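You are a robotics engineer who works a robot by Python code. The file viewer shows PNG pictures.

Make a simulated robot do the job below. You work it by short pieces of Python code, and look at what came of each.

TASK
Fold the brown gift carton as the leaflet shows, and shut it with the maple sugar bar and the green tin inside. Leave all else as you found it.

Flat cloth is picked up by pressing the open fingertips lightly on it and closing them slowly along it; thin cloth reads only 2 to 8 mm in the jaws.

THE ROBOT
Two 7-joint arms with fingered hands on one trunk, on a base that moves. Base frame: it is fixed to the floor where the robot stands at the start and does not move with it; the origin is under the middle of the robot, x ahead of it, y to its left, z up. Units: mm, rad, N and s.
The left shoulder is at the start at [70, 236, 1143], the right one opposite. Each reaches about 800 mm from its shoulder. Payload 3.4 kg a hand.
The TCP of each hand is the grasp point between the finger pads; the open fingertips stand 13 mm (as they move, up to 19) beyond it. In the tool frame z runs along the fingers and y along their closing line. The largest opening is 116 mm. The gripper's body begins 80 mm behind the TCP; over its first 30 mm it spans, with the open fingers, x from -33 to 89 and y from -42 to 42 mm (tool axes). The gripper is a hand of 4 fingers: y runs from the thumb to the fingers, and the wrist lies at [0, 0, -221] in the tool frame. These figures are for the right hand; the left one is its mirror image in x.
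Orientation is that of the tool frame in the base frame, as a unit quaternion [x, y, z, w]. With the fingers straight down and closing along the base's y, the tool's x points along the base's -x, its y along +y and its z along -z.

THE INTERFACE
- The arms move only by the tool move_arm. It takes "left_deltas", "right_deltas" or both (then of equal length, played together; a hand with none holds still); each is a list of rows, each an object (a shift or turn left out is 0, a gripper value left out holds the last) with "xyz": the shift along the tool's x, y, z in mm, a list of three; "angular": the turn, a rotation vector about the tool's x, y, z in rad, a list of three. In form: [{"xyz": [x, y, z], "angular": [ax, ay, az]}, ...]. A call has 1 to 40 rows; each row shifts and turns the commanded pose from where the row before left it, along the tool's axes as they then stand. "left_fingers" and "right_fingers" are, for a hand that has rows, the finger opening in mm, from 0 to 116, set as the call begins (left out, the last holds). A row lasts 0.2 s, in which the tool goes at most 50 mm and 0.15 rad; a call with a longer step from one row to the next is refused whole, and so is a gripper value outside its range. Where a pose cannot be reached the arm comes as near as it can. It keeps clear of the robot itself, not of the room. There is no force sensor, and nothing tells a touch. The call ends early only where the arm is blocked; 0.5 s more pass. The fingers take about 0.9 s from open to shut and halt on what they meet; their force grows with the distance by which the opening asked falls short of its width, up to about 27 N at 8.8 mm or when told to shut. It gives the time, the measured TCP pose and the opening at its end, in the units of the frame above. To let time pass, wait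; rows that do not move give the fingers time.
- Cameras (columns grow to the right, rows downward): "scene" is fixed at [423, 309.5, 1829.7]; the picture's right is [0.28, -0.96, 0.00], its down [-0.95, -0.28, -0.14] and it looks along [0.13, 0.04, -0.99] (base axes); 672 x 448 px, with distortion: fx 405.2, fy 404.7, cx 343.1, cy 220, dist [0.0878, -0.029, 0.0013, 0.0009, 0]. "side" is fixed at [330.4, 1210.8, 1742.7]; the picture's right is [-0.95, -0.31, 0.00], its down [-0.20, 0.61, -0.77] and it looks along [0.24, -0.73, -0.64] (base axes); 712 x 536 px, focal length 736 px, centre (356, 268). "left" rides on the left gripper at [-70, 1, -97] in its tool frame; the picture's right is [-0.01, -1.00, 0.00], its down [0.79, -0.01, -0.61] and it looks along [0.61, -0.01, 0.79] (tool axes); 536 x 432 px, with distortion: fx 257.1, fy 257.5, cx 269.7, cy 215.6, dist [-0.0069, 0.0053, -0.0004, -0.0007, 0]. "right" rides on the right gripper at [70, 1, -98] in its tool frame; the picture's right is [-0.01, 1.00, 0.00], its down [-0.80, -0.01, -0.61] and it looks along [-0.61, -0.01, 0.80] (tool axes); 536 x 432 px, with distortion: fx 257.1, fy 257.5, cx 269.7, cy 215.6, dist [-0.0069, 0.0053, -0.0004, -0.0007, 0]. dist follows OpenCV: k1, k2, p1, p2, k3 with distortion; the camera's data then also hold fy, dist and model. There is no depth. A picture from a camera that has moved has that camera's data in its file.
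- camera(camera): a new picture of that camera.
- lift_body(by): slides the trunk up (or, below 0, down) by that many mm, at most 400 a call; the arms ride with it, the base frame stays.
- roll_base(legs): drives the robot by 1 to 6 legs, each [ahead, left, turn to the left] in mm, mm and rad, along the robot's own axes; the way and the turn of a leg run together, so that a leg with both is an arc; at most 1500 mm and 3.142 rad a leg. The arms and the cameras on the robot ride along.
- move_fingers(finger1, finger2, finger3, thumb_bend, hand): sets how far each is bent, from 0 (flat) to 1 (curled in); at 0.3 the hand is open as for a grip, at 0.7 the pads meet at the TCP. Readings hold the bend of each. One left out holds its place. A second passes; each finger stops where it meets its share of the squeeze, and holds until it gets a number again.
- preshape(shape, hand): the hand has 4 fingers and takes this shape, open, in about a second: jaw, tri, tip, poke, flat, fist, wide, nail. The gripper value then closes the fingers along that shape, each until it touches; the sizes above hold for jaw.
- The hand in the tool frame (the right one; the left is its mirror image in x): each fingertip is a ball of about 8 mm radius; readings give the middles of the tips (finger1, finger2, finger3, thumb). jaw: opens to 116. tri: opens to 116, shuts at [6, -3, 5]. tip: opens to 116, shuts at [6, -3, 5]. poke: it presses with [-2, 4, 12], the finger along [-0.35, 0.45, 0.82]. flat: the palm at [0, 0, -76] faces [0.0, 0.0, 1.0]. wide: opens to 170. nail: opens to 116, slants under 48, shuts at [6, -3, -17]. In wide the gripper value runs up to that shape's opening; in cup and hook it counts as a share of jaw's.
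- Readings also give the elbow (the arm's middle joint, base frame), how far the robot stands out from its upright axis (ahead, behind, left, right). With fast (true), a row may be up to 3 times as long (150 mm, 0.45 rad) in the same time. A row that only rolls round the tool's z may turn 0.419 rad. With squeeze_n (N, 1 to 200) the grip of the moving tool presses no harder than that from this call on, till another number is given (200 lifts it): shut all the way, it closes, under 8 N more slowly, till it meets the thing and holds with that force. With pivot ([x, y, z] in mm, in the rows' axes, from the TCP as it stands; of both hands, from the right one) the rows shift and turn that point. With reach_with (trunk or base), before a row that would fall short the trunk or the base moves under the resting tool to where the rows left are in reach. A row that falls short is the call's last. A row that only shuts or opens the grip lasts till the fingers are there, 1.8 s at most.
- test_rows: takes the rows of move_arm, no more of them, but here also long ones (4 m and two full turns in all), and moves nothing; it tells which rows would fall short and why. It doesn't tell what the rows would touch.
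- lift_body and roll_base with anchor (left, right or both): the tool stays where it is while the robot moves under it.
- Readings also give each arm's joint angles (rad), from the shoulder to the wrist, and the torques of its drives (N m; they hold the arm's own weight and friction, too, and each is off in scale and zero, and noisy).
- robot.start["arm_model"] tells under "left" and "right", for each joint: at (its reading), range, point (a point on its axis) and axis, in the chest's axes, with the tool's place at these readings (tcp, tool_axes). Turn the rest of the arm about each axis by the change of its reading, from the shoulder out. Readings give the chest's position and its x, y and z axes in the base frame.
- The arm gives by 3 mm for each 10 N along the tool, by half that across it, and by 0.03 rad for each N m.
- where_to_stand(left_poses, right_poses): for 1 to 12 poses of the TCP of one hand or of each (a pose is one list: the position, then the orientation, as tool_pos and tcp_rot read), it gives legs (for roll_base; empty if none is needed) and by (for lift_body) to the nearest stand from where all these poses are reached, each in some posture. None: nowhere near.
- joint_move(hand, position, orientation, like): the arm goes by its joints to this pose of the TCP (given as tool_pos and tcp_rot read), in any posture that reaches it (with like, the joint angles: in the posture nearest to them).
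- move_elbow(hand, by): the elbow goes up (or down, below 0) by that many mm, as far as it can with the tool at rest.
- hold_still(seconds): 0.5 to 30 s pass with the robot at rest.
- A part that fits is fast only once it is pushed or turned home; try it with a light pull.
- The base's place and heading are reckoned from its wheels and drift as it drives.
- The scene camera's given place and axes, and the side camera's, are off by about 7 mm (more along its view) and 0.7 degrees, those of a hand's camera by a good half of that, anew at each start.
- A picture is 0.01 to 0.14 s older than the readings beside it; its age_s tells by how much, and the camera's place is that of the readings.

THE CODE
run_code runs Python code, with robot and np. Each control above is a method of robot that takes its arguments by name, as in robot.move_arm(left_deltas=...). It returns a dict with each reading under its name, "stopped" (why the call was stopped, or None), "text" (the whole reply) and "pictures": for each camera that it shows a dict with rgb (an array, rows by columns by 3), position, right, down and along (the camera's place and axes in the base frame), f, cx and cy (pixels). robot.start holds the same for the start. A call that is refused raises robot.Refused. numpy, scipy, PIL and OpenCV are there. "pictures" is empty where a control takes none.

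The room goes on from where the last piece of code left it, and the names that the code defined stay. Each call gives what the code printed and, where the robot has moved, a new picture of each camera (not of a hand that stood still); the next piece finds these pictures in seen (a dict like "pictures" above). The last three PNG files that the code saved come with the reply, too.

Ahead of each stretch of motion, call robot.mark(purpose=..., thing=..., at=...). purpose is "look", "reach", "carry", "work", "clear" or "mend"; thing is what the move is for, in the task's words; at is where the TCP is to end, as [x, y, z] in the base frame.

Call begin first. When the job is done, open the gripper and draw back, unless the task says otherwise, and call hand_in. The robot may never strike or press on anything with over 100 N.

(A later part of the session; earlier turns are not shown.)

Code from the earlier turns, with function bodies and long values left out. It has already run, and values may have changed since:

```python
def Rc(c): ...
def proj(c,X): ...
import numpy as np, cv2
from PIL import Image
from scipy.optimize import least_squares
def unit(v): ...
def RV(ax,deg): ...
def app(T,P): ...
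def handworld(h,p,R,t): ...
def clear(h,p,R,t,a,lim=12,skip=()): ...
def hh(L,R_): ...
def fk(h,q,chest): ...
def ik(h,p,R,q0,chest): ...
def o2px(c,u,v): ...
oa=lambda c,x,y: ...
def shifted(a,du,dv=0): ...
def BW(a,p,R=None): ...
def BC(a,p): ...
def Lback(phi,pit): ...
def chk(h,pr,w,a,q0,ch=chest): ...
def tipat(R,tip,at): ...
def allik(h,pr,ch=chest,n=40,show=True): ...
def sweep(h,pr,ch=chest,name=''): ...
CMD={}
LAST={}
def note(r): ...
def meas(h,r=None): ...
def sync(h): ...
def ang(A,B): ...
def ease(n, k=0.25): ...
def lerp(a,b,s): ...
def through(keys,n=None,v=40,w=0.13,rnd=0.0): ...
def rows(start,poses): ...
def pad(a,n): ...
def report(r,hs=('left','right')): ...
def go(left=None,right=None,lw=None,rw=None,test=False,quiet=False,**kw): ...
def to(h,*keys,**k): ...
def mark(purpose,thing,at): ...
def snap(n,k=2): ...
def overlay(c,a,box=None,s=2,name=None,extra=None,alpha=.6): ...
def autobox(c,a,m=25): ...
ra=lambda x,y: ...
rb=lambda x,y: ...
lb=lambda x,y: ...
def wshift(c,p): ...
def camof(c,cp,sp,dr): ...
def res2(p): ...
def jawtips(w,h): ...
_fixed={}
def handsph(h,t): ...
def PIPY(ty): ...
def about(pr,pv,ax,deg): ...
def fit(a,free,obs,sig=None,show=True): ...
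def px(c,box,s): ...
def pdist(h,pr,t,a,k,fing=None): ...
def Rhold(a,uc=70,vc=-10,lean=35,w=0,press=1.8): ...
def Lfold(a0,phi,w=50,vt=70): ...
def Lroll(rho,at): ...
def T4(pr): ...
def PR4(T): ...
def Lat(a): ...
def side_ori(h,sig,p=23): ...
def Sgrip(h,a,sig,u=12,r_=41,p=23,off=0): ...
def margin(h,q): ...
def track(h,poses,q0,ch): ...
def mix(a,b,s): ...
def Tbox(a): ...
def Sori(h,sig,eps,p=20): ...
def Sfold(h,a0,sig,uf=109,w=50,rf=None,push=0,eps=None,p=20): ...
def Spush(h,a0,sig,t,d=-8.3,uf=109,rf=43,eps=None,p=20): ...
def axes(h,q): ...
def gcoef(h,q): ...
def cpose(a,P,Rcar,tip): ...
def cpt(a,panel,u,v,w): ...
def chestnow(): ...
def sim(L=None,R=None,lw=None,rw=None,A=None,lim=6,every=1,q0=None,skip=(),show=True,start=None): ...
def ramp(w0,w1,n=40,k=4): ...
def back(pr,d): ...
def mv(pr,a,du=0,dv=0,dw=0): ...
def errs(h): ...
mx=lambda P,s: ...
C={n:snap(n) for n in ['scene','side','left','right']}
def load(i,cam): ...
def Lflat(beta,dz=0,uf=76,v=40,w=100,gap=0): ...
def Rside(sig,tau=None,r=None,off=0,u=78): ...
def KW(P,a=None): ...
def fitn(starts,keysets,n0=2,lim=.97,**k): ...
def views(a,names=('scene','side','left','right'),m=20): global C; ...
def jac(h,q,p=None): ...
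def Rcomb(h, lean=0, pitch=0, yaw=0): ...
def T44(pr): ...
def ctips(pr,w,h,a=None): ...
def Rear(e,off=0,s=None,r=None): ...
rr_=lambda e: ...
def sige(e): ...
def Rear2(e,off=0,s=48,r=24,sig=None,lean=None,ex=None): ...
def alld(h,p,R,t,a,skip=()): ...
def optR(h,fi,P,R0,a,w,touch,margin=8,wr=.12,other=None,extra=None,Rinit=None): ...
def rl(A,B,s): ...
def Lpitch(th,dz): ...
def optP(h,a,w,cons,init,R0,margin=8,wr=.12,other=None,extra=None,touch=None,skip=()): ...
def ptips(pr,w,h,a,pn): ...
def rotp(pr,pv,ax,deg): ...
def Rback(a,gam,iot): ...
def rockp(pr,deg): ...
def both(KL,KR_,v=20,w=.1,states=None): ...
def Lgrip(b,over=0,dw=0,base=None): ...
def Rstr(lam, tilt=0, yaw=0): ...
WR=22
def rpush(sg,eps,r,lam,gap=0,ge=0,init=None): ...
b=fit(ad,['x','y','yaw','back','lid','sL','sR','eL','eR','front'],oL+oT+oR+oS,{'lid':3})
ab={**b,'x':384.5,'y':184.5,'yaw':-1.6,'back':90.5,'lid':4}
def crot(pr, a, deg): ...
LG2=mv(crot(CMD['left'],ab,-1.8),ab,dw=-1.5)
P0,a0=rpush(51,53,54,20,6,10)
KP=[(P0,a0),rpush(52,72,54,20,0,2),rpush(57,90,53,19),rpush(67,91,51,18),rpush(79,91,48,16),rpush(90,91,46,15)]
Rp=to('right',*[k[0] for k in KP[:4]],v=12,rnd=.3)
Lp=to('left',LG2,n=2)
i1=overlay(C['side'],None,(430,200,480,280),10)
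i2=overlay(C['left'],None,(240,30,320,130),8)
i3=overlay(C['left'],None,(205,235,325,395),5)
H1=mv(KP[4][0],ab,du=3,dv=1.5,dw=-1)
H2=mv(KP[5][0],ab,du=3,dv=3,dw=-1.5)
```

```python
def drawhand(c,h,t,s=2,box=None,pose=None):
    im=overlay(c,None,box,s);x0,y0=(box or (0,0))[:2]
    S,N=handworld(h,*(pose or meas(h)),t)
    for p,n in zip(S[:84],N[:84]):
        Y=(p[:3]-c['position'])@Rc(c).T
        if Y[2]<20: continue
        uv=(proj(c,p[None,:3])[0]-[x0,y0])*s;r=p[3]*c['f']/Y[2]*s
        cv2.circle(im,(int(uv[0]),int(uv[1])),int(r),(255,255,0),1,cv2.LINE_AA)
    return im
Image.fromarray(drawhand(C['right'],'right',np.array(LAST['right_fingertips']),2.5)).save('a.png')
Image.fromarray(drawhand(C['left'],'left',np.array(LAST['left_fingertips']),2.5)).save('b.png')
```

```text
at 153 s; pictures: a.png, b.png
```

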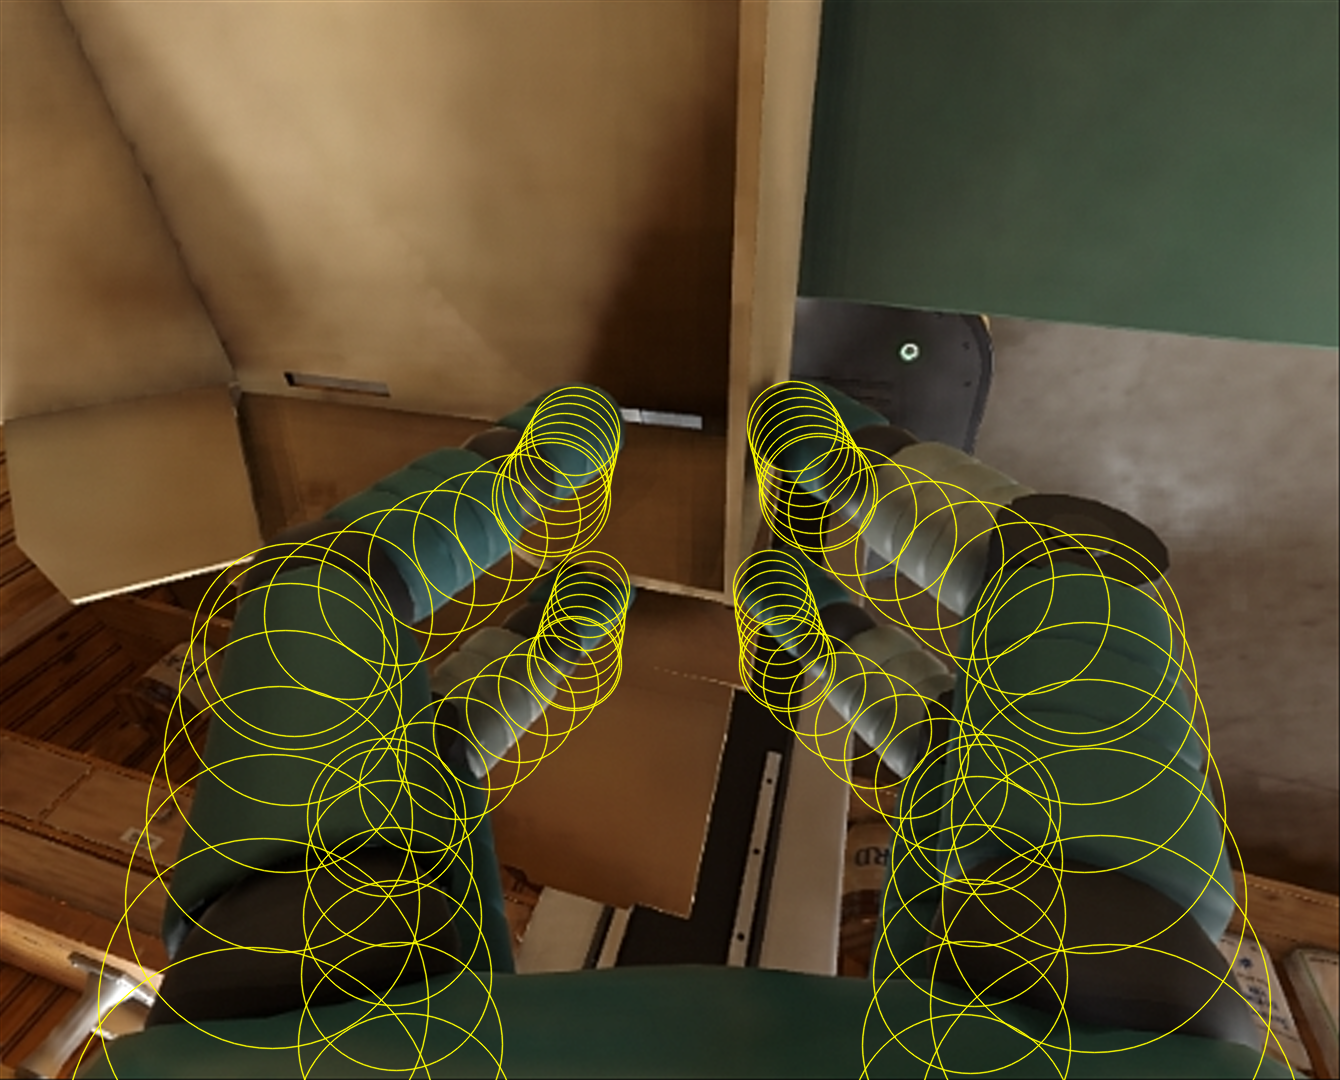

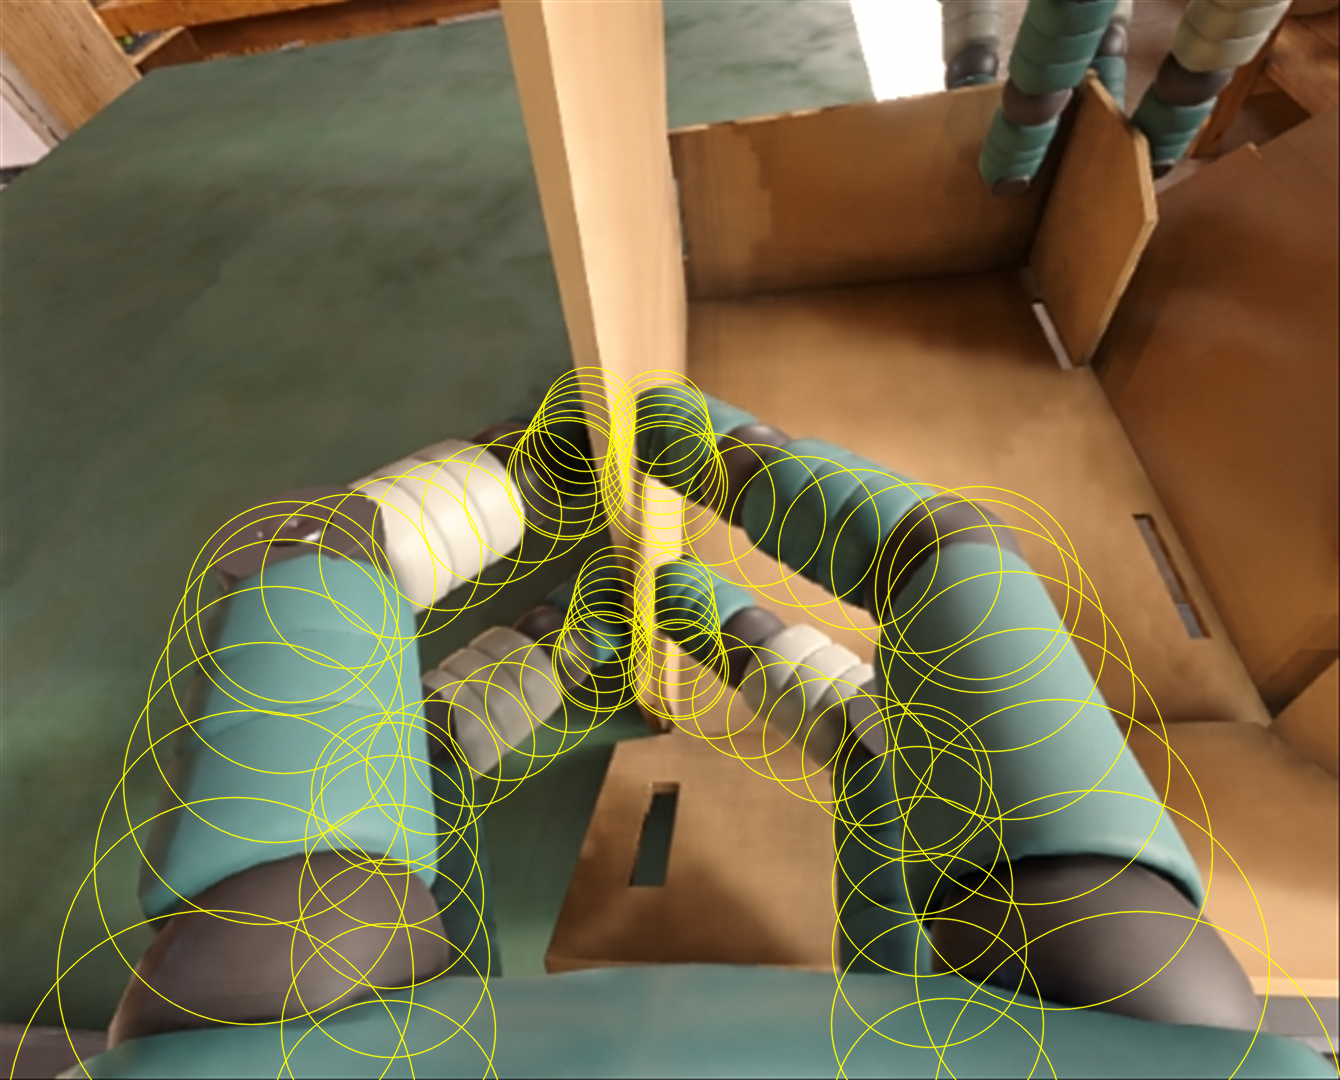

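```python
def ray_tool(c,h,pose,u,v,xp):
    f=lambda yz:(proj(c,(pose[0]+pose[1]@np.array([xp,yz[0],yz[1]]))[None])[0]-[u,v])
    return least_squares(f,[0,-20]).x.round(1)
pr=meas('right');c=C['right']
for nm,(u,v,xp) in {'f1 tip':(800,428,19),'f1 dip':(875,468,19),'f1 pip':(1085,540,29.5),'th dip':(508,470,19),'f2 dip':(838,632,-19),'f3 dip':(540,638,-19),'f2 pip':(945,735,-19),'mcp':(1090,1020,19),'mcp2':(300,1010,19)}.items(): print(nm,ray_tool(c,'right',pr,u/2.5,v/2.5,xp))
pr=meas('left');c=C['left']
for nm,(u,v,xp) in {'f1 dip':(505,465,-19),'f1 pip':(295,533,-29.5),'th dip':(757,465,-19),'th pip':(950,570,-19),'f2 dip':(545,635,19),'f3 dip':(755,640,19)}.items(): print('L',nm,ray_tool(c,'left',pr,u/2.5,v/2.5,xp))
st=robot.start
Image.fromarray(cv2.resize(st['pictures']['right']['rgb'],None,fx=2.5,fy=2.5,interpolation=cv2.INTER_CUBIC)).save('a.png')
print(st['right_fingertips'],st['right_width'])
```

```text
f1 tip [21.3  4.6]
f1 dip [31.2 -9. ]
f1 pip [ 44.6 -41.3]
th dip [-27.6  -8.3]
f2 dip [30.7 -8.2]
f3 dip [-27.9  -9.2]
f2 pip [ 44.  -31.9]
mcp [ 28.9 -81.9]
mcp2 [-26.9 -81.5]
L f1 dip [ 25.5 -14.5]
L f1 pip [ 38.5 -45.7]
L th dip [-12.1 -14. ]
L th pip [-32.9 -38.2]
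L f2 dip [ 24.3 -12.4]
L f3 dip [-15.  -13.3]
[[18.7, 65.7, 5.3], [-19.0, 66.1, 5.5], [-19.3, -66.8, 5.0], [18.6, -66.2, 5.8]] 115.8
at 153 s; pictures: a.png
```

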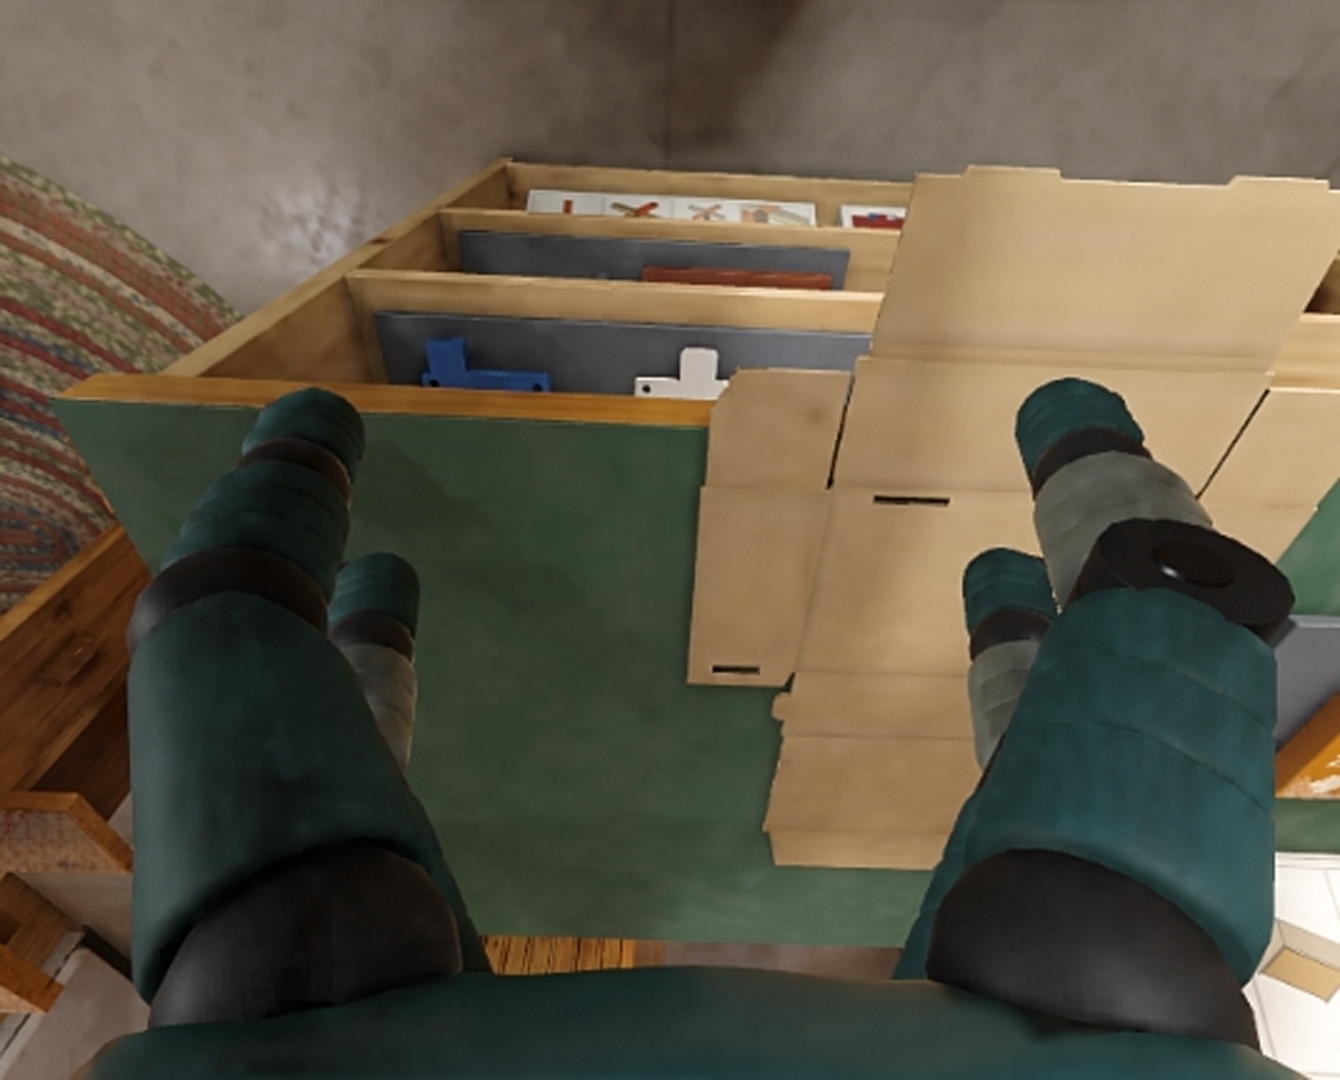

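```python
open('lib8.py','w').write('''
def fjoints(t,sy):
    x,ty,tz=t[0],t[1]*sy,t[2];M=np.array([28.,-82]);T=np.array([ty,tz]);d=T-M;L=np.linalg.norm(d);d/=L;n=np.array([d[1],-d[0]])
    a=min(45.5,(45.5**2-49.7**2+L*L)/(2*L));h=np.sqrt(max(0,45.5**2-a*a));P=M+a*d+h*n
    e=unit(T-P);D=P+.66*(T-P)+np.array([e[1],-e[0]])*2.3*h/19
    f=lambda q:np.array([x,q[0]*sy,q[1]]);return f(D),f(P),f(M)
def handsph(h,t):
    if np.isscalar(t): t=jawtips(t,h)
    t=np.array(t,float);S=[];N=[];s=np.linspace(0,1,7)[:,None]
    for i in range(4):
        dip,pip,root=fjoints(t[i],1 if i<2 else -1)
        for A,B,r0,r1,nm in ((t[i],dip,8,8.5,'d'),(dip,pip,9,10.5,'m'),(pip,root,11,11,'p')):
            S.append(np.c_[A+(B-A)*s,r0+(r1-r0)*s]);N+=['f%d%s'%(i+1,'t' if k==0 and nm=='d' else nm) for k in range(7)]
    return np.vstack(S+[np.array(_fixed[h][0])]),np.array(N+_fixed[h][1])
''')
exec(open('lib8.py').read())
Image.fromarray(np.hstack([drawhand(C['right'],'right',np.array(LAST['right_fingertips']),1.7),drawhand(C['left'],'left',np.array(LAST['left_fingertips']),1.7)])).save('a.png')
ah={**ab,'sR':89.5,'eR':92,'x':385}
print(ptips(meas('right'),np.array(LAST['right_fingertips']),'right',ah,'sR'),ptips(CMD['right'],WR,'right',ah,'sR'))
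def rhold(uc,r,lam,tilt,yaw=0,dv=0,w=WR,a=None):
    a=a or ah;R=Rstr(lam,tilt,yaw);tp=jawtips(w,'right')
    P=cpt(a,'sR',uc,-86-r,-11+dv);return cpose(a,P,R,(tp[0]+tp[1])/2)
for uc,lam,tilt in [(92,13,0),(97,18,6),(97,20,0),(98,22,6),(99,20,8)]:
    pr=rhold(uc,45,lam,tilt,w=3)
    m=[]
    for th in range(40,150,5):
        D,S,N=alld('right',*pr,3,{**ah,'front':90,'ridge':th/2,'inner':th/2});m.append((D['inner'].min().round(1),N[D['inner'].argmin()],th))
    print(uc,lam,tilt,min(m),clear('right',*pr,3,ah,14))
```

```text
[[  31.7 -131.    -9.6]
 [  -6.1 -131.6   -8.4]
 [  -6.4 -140.8   28.4]
 [  31.2 -140.7   27.5]] [[  31.5 -130.6   -7.6]
 [  -6.5 -130.6   -7.6]
 [  -6.5 -140.1   29.2]
 [  31.5 -140.1   29.2]]
92 13 0 (np.float64(-3.5), np.str_('f3m'), 80) ['back:f4m 9.5(in)', 'lid:body -5.0(in)', 'tuck:body -1.0(in)', 'sR:f3t -0.5(in)']
97 18 6 (np.float64(-0.4), np.str_('f3m'), 80) ['back:f4t 5.6(in)', 'lid:body 2.4(in)', 'tuck:body 12.5(in)', 'sR:f4t -1.5(in)']
97 20 0 (np.float64(3.5), np.str_('f3m'), 80) ['back:f4d 5.1(in)', 'lid:body -5.9(in)', 'sR:f3t -1.1(in)']
98 22 6 (np.float64(2.2), np.str_('f3m'), 80) ['back:f4t 4.6(in)', 'lid:f4p 2.8(in)', 'sR:f4t -2.0(in)']
99 20 8 (np.float64(1.1), np.str_('f3m'), 80) ['back:f4t 3.7(in)', 'lid:f4p 3.4(in)', 'sR:f4t -2.0(in)']
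at 153 s; pictures: a.png
```

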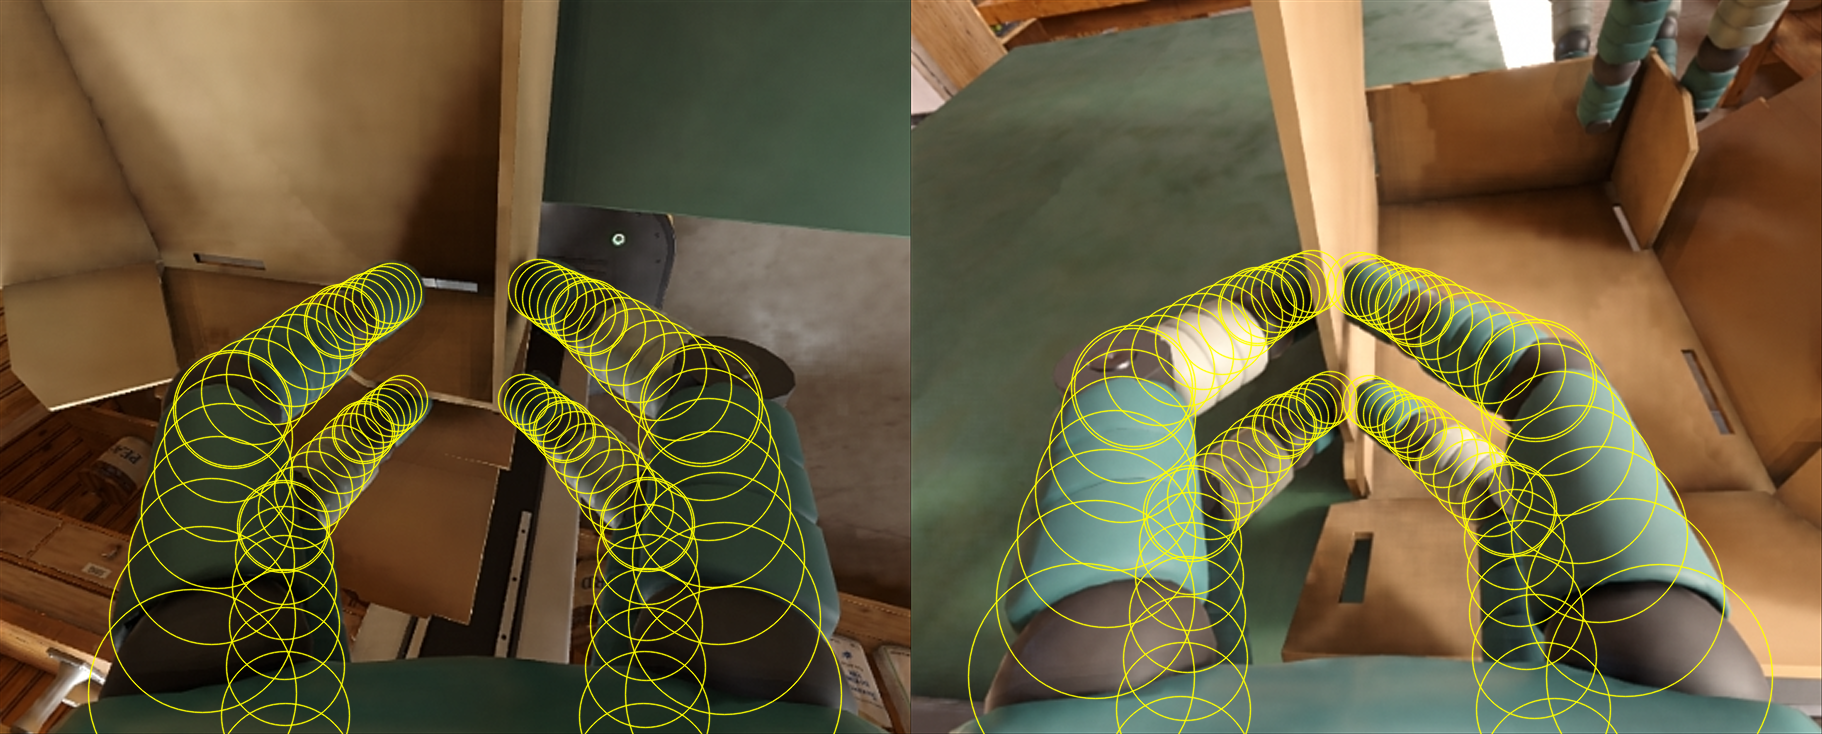

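```python
tp_off=np.array([[19,17,4],[-19,17,4],[-19,1,2],[19,1,2]],float)
for uc,lam,tilt in [(98,24,4),(97,24,4),(97,26,3),(96,24,2)]:
    pr=rhold(uc,45,lam,tilt,dv=2)
    m=[]
    for th in range(40,150,5):
        D,S,N=alld('right',*pr,tp_off,{**ah,'front':90,'ridge':th/2,'inner':th/2});m.append((float(D['inner'].min().round(1)),str(N[D['inner'].argmin()]),th))
    print(uc,lam,tilt,min(m),clear('right',*pr,tp_off,ah,14),clear('right',*pr,WR,ah,14))
HB=rhold(13,57,26,0,3,dv=2.2);HC=rhold(42,57,26,0,3,dv=2.2);HD=rhold(70,47,25,2,1,dv=2.5);HE=rhold(97,45,25,3,0,dv=2.5)
Rp=to('right',HB,HC,HD,HE,v=13,w=.07,rnd=.25)
for p in Rp: print(ptips(p,WR,'right',ah,'sR')[[0,1,2]].tolist())
sim(R=Rp,rw=WR,A=ah,lim=6);go(right=Rp,test=True);
```

```text
98 24 4 (2.4, 'f3m', 80) ['back:f4t 4.8(in)', 'lid:body -2.1(in)', 'tuck:body 12.3(in)', 'sR:f2t -3.0(out)'] ['back:f4t 4.5(in)', 'lid:body -2.1(in)', 'tuck:body 12.3(in)', 'sR:f2t -1.5(out)']
97 24 4 (1.6, 'f3m', 80) ['back:f4t 5.8(in)', 'lid:body -1.2(in)', 'tuck:body 12.5(in)', 'sR:f2t -3.0(out)'] ['back:f4t 5.5(in)', 'lid:body -1.2(in)', 'tuck:body 12.5(in)', 'sR:f2t -1.5(out)']
97 26 3 (2.8, 'f3m', 80) ['back:f4d 5.7(in)', 'lid:body -2.5(in)', 'sR:f2t -2.8(out)'] ['back:f4t 5.5(in)', 'lid:body -2.5(in)', 'sR:f2t -1.4(out)']
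96 24 2 (1.6, 'f3m', 80) ['back:f4d 6.5(in)', 'lid:body -3.3(in)', 'tuck:body 12.1(in)', 'sR:f2t -2.7(out)'] ['back:f4d 6.5(in)', 'lid:body -3.3(in)', 'tuck:body 12.1(in)', 'sR:f2t -1.3(out)']
[[31.5, -131.8, -7.7], [-6.5, -131.9, -7.9], [-6.7, -142.1, 28.7]]
[[31.6, -134.5, -7.8], [-6.3, -134.6, -8.4], [-6.9, -146.3, 27.7]]
[[31.8, -138.6, -7.8], [-6.2, -138.7, -9.1], [-7.3, -152.7, 26.2]]
[[32.6, -142.5, -7.7], [-5.3, -142.6, -9.7], [-7.1, -158.8, 24.6]]
[[44.7, -143.0, -7.8], [6.7, -143.0, -9.8], [5.0, -159.4, 24.5]]
[[57.1, -143.0, -7.8], [19.1, -143.0, -9.8], [17.3, -159.4, 24.5]]
[[68.9, -140.3, -8.0], [30.9, -140.0, -9.4], [29.5, -156.2, 24.9]]
[[80.4, -136.5, -8.3], [42.4, -135.7, -8.9], [41.4, -151.6, 25.5]]
[[92.1, -133.4, -8.5], [54.1, -132.1, -8.5], [53.6, -147.9, 26.1]]
[[104.1, -132.6, -8.7], [66.2, -131.1, -8.3], [65.9, -146.9, 26.3]]
[[112.1, -132.1, -8.8], [74.1, -130.4, -8.2], [74.1, -146.2, 26.4]]
[[116.0, -131.9, -8.9], [78.0, -130.1, -8.1], [78.0, -145.9, 26.5]]
 0 R q[1.4 0.7 -1.9 2.1 -1.9 1.0 -0.1] ['sR:f1t -2.3(out)', 'eR:f3d -0.9(out)']
 1 R q[1.4 0.7 -1.9 2.1 -1.9 1.0 -0.1] ['sR:f1t -2.2(out)', 'eR:f3t -0.6(out)']
 2 R q[1.4 0.8 -1.9 2.1 -1.8 0.9 -0.2] ['sR:f1t -2.2(out)', 'eR:f3t 1.0(out)']
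 3 R q[1.4 0.8 -1.9 2.1 -1.8 0.9 -0.3] ['sR:f1t -2.3(out)', 'eR:f2t 1.5(out)']
 4 R q[1.4 0.8 -1.8 2.1 -1.7 0.9 -0.3] ['sR:f1t -2.2(out)', 'eR:f2t 1.8(in)']
 5 R q[1.4 0.8 -1.8 2.0 -1.7 0.9 -0.4] ['sR:f1t -2.2(out)']
 6 R q[1.4 0.8 -1.8 2.0 -1.7 0.9 -0.4] ['sR:f1t -2.0(out)']
 7 R q[1.4 0.8 -1.8 1.9 -1.7 0.8 -0.4] ['sR:f1t -1.7(out)']
 8 R q[1.4 0.7 -1.8 1.9 -1.7 0.8 -0.4] ['sR:f1t -1.5(out)']
 9 R q[1.4 0.7 -1.8 1.9 -1.7 0.8 -0.4] ['sR:f2t -1.7(out)']
10 R q[1.4 0.7 -1.8 1.8 -1.7 0.8 -0.4] ['lid:body 0.9(in)', 'sR:f2t -1.8(out)']
11 R q[1.4 0.7 -1.8 1.8 -1.7 0.8 -0.4] ['back:f4t 5.5(in)', 'lid:body -2.7(in)', 'sR:f2t -1.9(out)']
12 rows: every row is in reach
right fingertips at the last pose, as now bent (base frame): [[498.0, 86.0, 909.0], [460.0, 88.0, 907.0], [461.0, 123.0, 923.0], [499.0, 121.0, 925.0]]
at 153 s; pictures: scene, side
```

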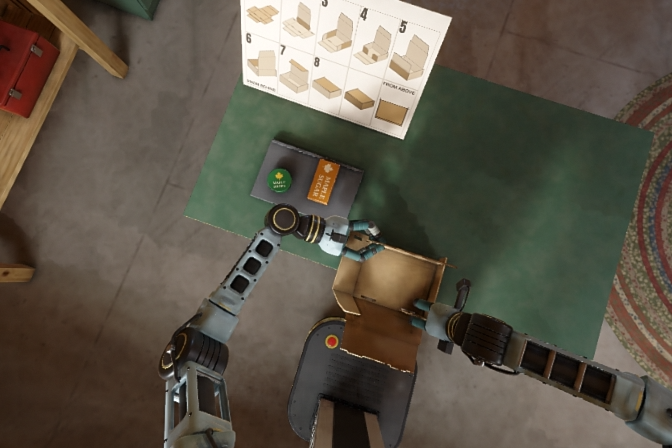

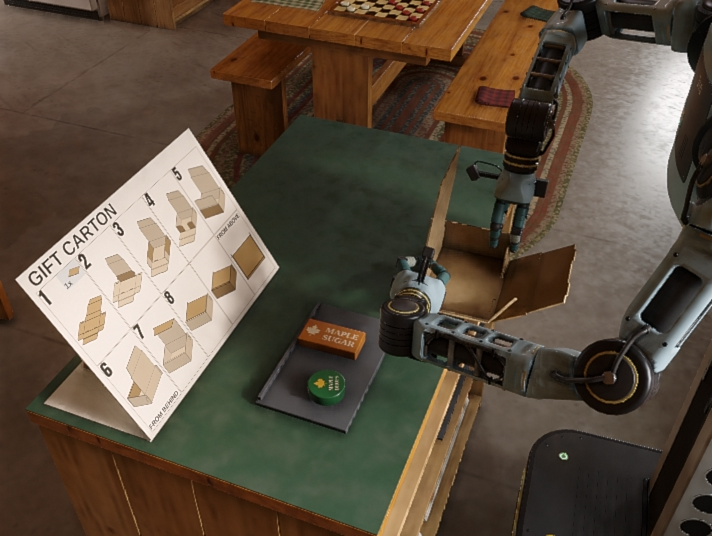

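```python
mark('work','right side wall, held home at the tab',HE[0])
go(right=to('right',HB,HC,HD,HE,v=13,w=.055,rnd=.25))
views({**ah,'sR':90,'eR':82})
```

```text
t 156.5 stopped None
left [508.7 247.8 921.8] err (array([ 0.6 , -0.53,  1.06]), array([ 0.03, -0.02,  0.41])) w 3.6 q [0.298, 0.569, -0.469, 1.365, 1.93, -1.23, -0.194] tq [7.58, 3.6, 2.3, 4.47, -0.12, -0.17, -0.03] 
   tips [[-18.7, 14.8, 3.2], [19.2, 12.0, 2.3], [19.3, 0.2, 0.7], [-19.1, 2.7, 1.2]] bend [0.66, 0.68, 0.74, 0.72] elbow [208.4, 521.5, 1052.3]
right [478.4 102.2 921.2] err (array([-1.1 , -0.85,  1.71]), array([ 0.11,  0.08, -0.06])) w 22.0 q [1.375, 0.717, -1.819, 1.847, -1.691, 0.831, -0.414] tq [12.11, -1.13, 8.65, 1.47, -0.13, -1.31, -0.01] 
   tips [[18.9, 18.4, 5.4], [-18.9, 19.9, 5.2], [-18.8, -18.6, 3.8], [18.7, -18.4, 5.0]] bend [0.63, 0.62, 0.62, 0.63] elbow [327.7, -245.0, 1222.1]
scene (311, 208, 477, 392) 4.239
side (382, 123, 596, 342) 3.562
at 156 s; pictures: scene, right, side, a.png, b.png
```

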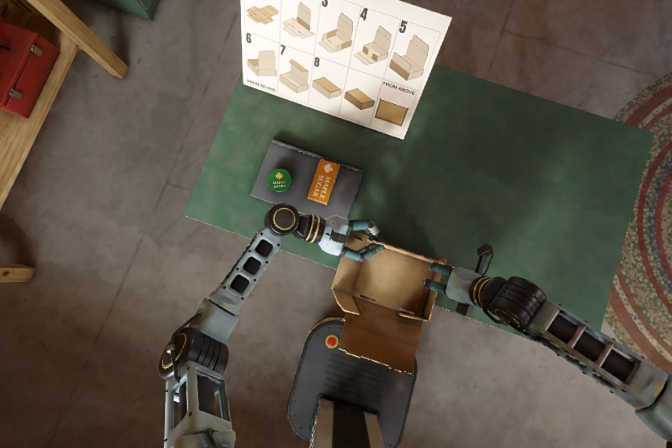

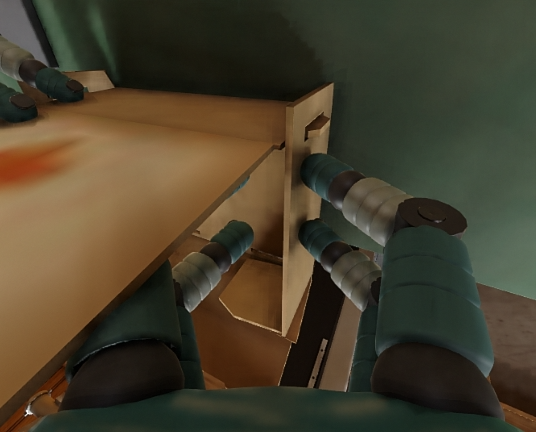

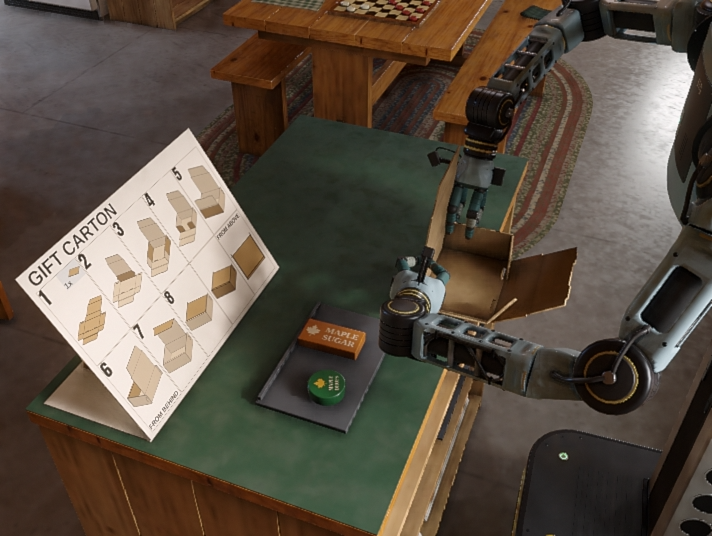

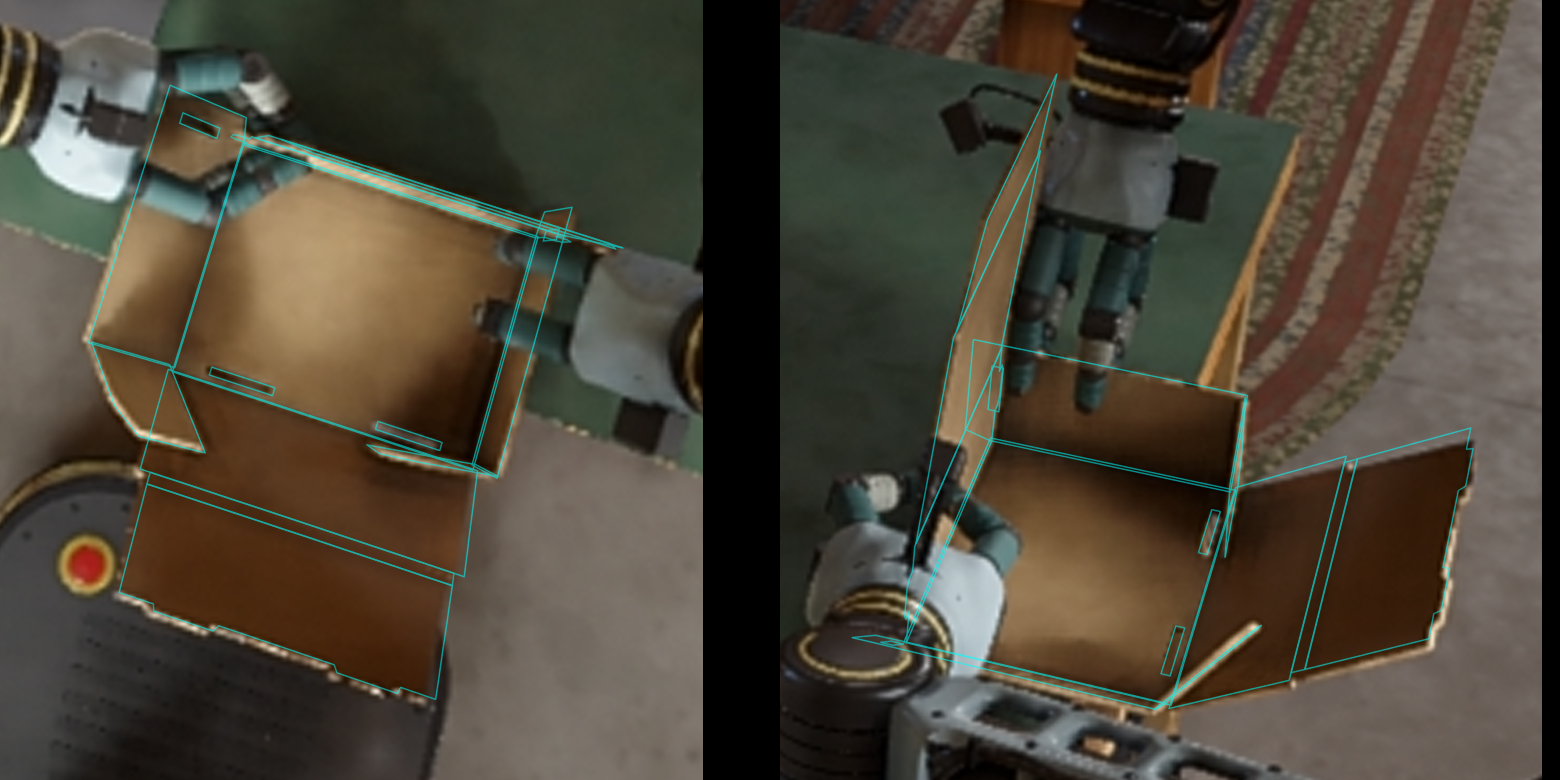

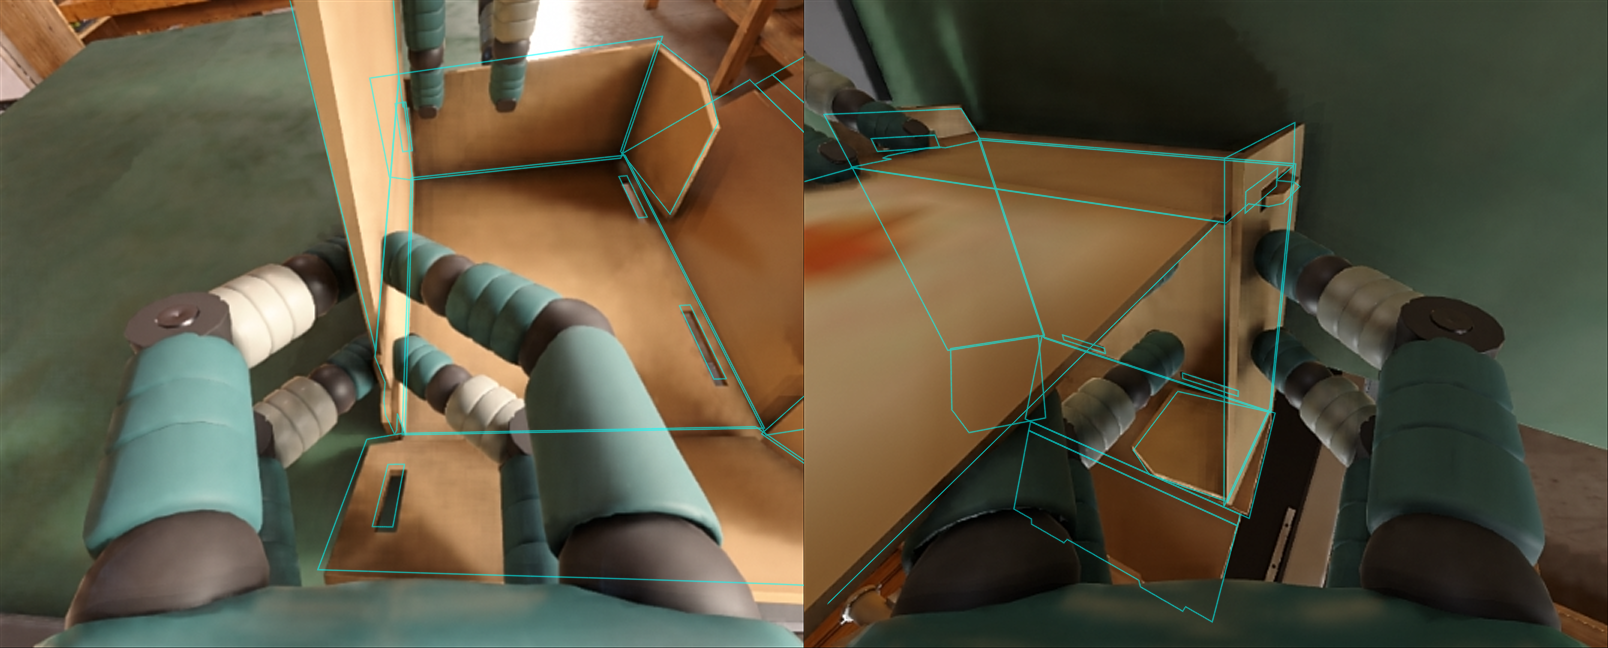

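```python
c=snap('right',4)
overlay(c,None,(255,70,355,190),9,name='a.png');
overlay(c,None,(180,210,330,370),6,name='b.png');
```

```text
at 156 s; pictures: a.png, b.png
```

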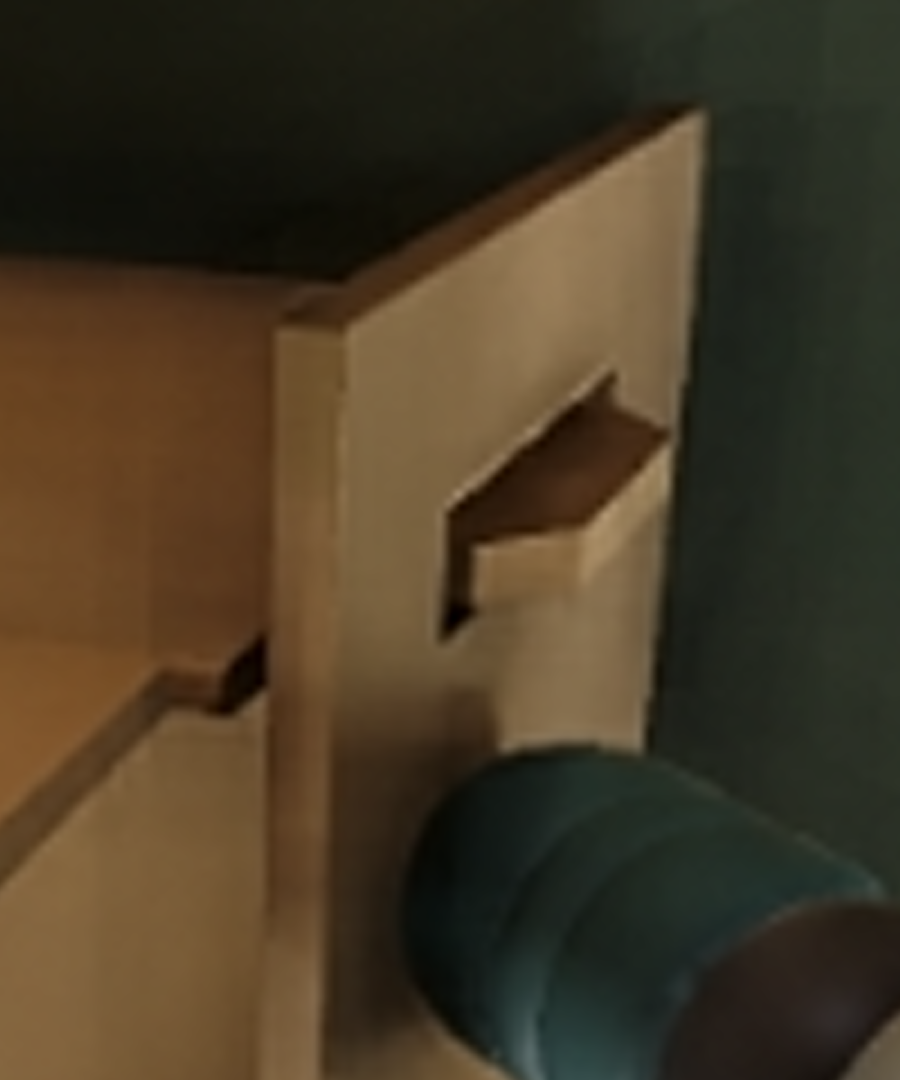

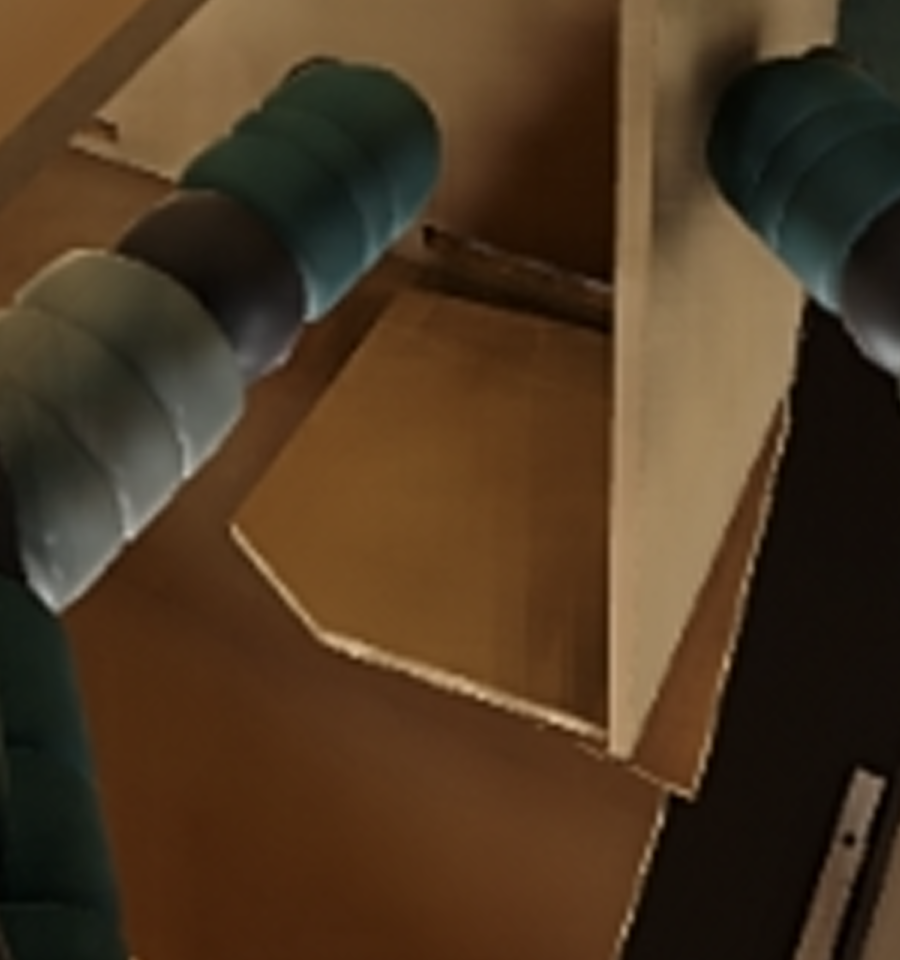

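```python
mark('work','right side wall, pressed home',HE[0])
HF=mv(HE,ah,dv=3.6)
go(right=to('right',HF,n=2)+[HF])
c1=snap('right',3)
Image.fromarray(np.hstack([overlay(c,None,(255,70,355,190),7),overlay(c1,None,(255,70,355,190),7)])).save('a.png')
```

```text
t 157.7 stopped None
left [508.3 249.4 921.9] err (array([0.2 , 1.07, 1.16]), array([ 0.03, -0.02,  0.41])) w 3.6 q [0.298, 0.571, -0.468, 1.363, 1.932, -1.232, -0.195] tq [7.84, 2.42, 1.89, 4.92, 0.03, -0.31, -0.03] 
   tips [[-18.7, 14.8, 3.2], [19.2, 12.0, 2.3], [19.3, 0.2, 0.7], [-19.1, 2.7, 1.2]] bend [0.66, 0.68, 0.74, 0.72] elbow [207.2, 520.6, 1055.1]
right [478.9 105.5 921.3] err (array([-0.7 , -1.15,  1.81]), array([-0.  ,  0.08, -0.06])) w 22.8 q [1.377, 0.707, -1.817, 1.843, -1.698, 0.833, -0.401] tq [12.26, -2.6, 9.5, 2.9, 0.17, -2.17, 0.01] 
   tips [[19.4, 19.6, 4.6], [-19.0, 20.6, 5.6], [-18.8, -18.6, 3.8], [18.7, -18.4, 5.0]] bend [0.62, 0.61, 0.62, 0.63] elbow [332.8, -244.0, 1221.2]
at 158 s; pictures: scene, right, side, a.png
```

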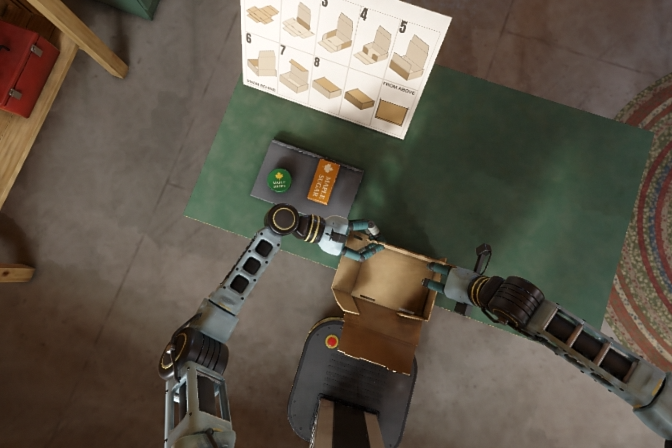

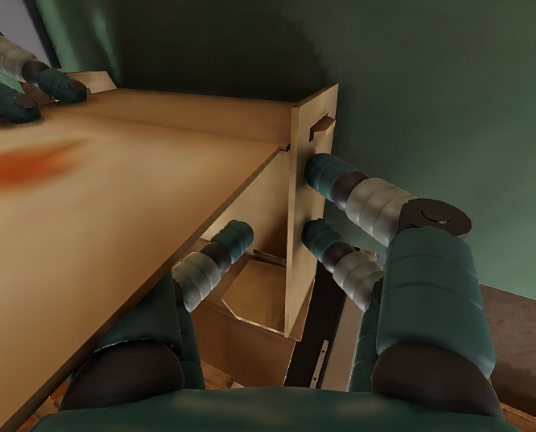

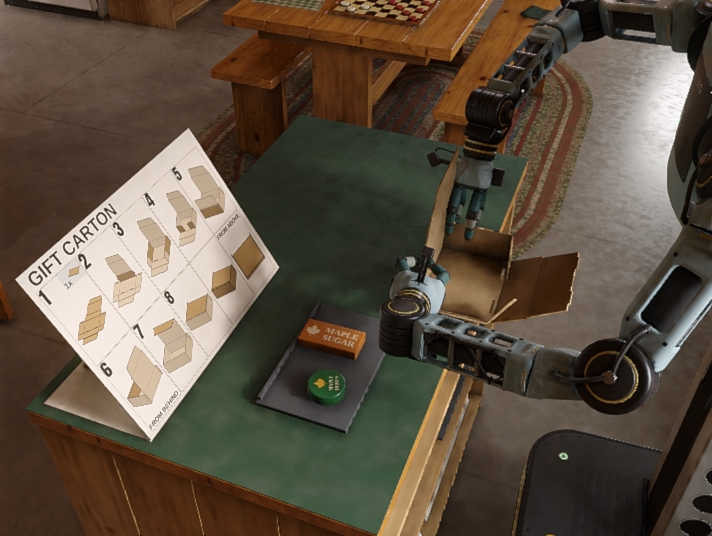

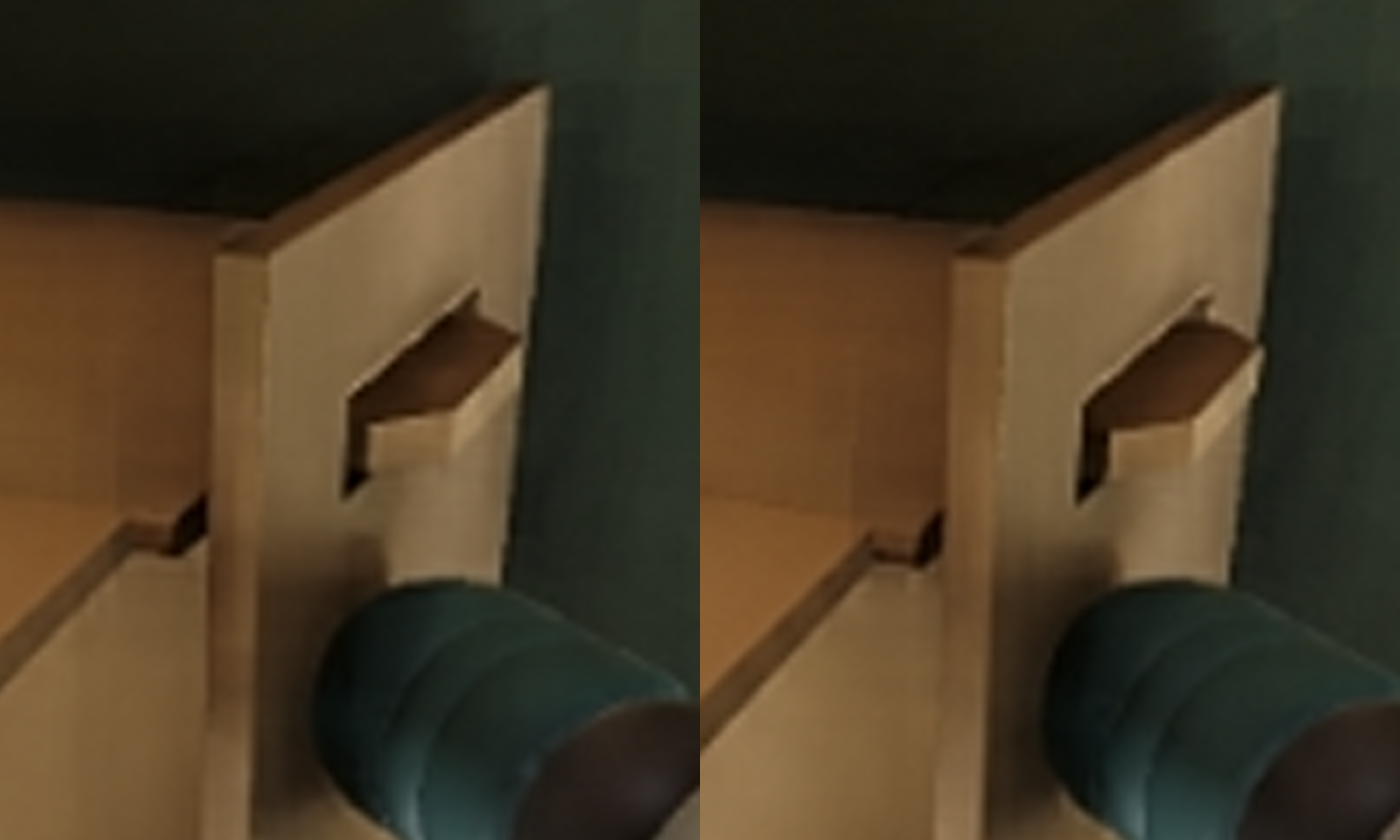

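```python
HG=mv(HE,ah,dv=-2.6)
mark('work','right side wall, checking that the tab holds',HG[0])
go(right=to('right',HG,n=3))
c2=snap('right',3)
Image.fromarray(np.hstack([overlay(x,None,(255,70,355,260),5) for x in (c,c1,c2)])).save('a.png')
```

```text
t 159.7 stopped None
left [508.4 249.6 921.9] err (array([0.3 , 1.27, 1.16]), array([-0.08, -0.01,  0.29])) w 3.6 q [0.298, 0.571, -0.469, 1.365, 1.932, -1.23, -0.194] tq [7.74, 2.8, 2.17, 4.34, -0.1, -0.33, -0.07] 
   tips [[-18.7, 14.8, 3.2], [19.2, 12.0, 2.3], [19.3, 0.2, 0.7], [-19.1, 2.7, 1.2]] bend [0.66, 0.68, 0.74, 0.72] elbow [204.8, 520.9, 1052.6]
right [478.4  99.2 920.8] err (array([-1.03, -1.25,  1.31]), array([ 0.11, -0.03, -0.09])) w 22.3 q [1.374, 0.724, -1.817, 1.848, -1.691, 0.829, -0.419] tq [12.28, 0.41, 8.18, 2.03, 0.02, -0.77, 0.04] 
   tips [[19.1, 19.2, 6.3], [-18.7, 18.4, 4.9], [-18.8, -18.6, 3.8], [18.7, -18.4, 5.0]] bend [0.62, 0.63, 0.62, 0.63] elbow [328.7, -247.6, 1222.3]
at 160 s; pictures: scene, right, side, a.png
```

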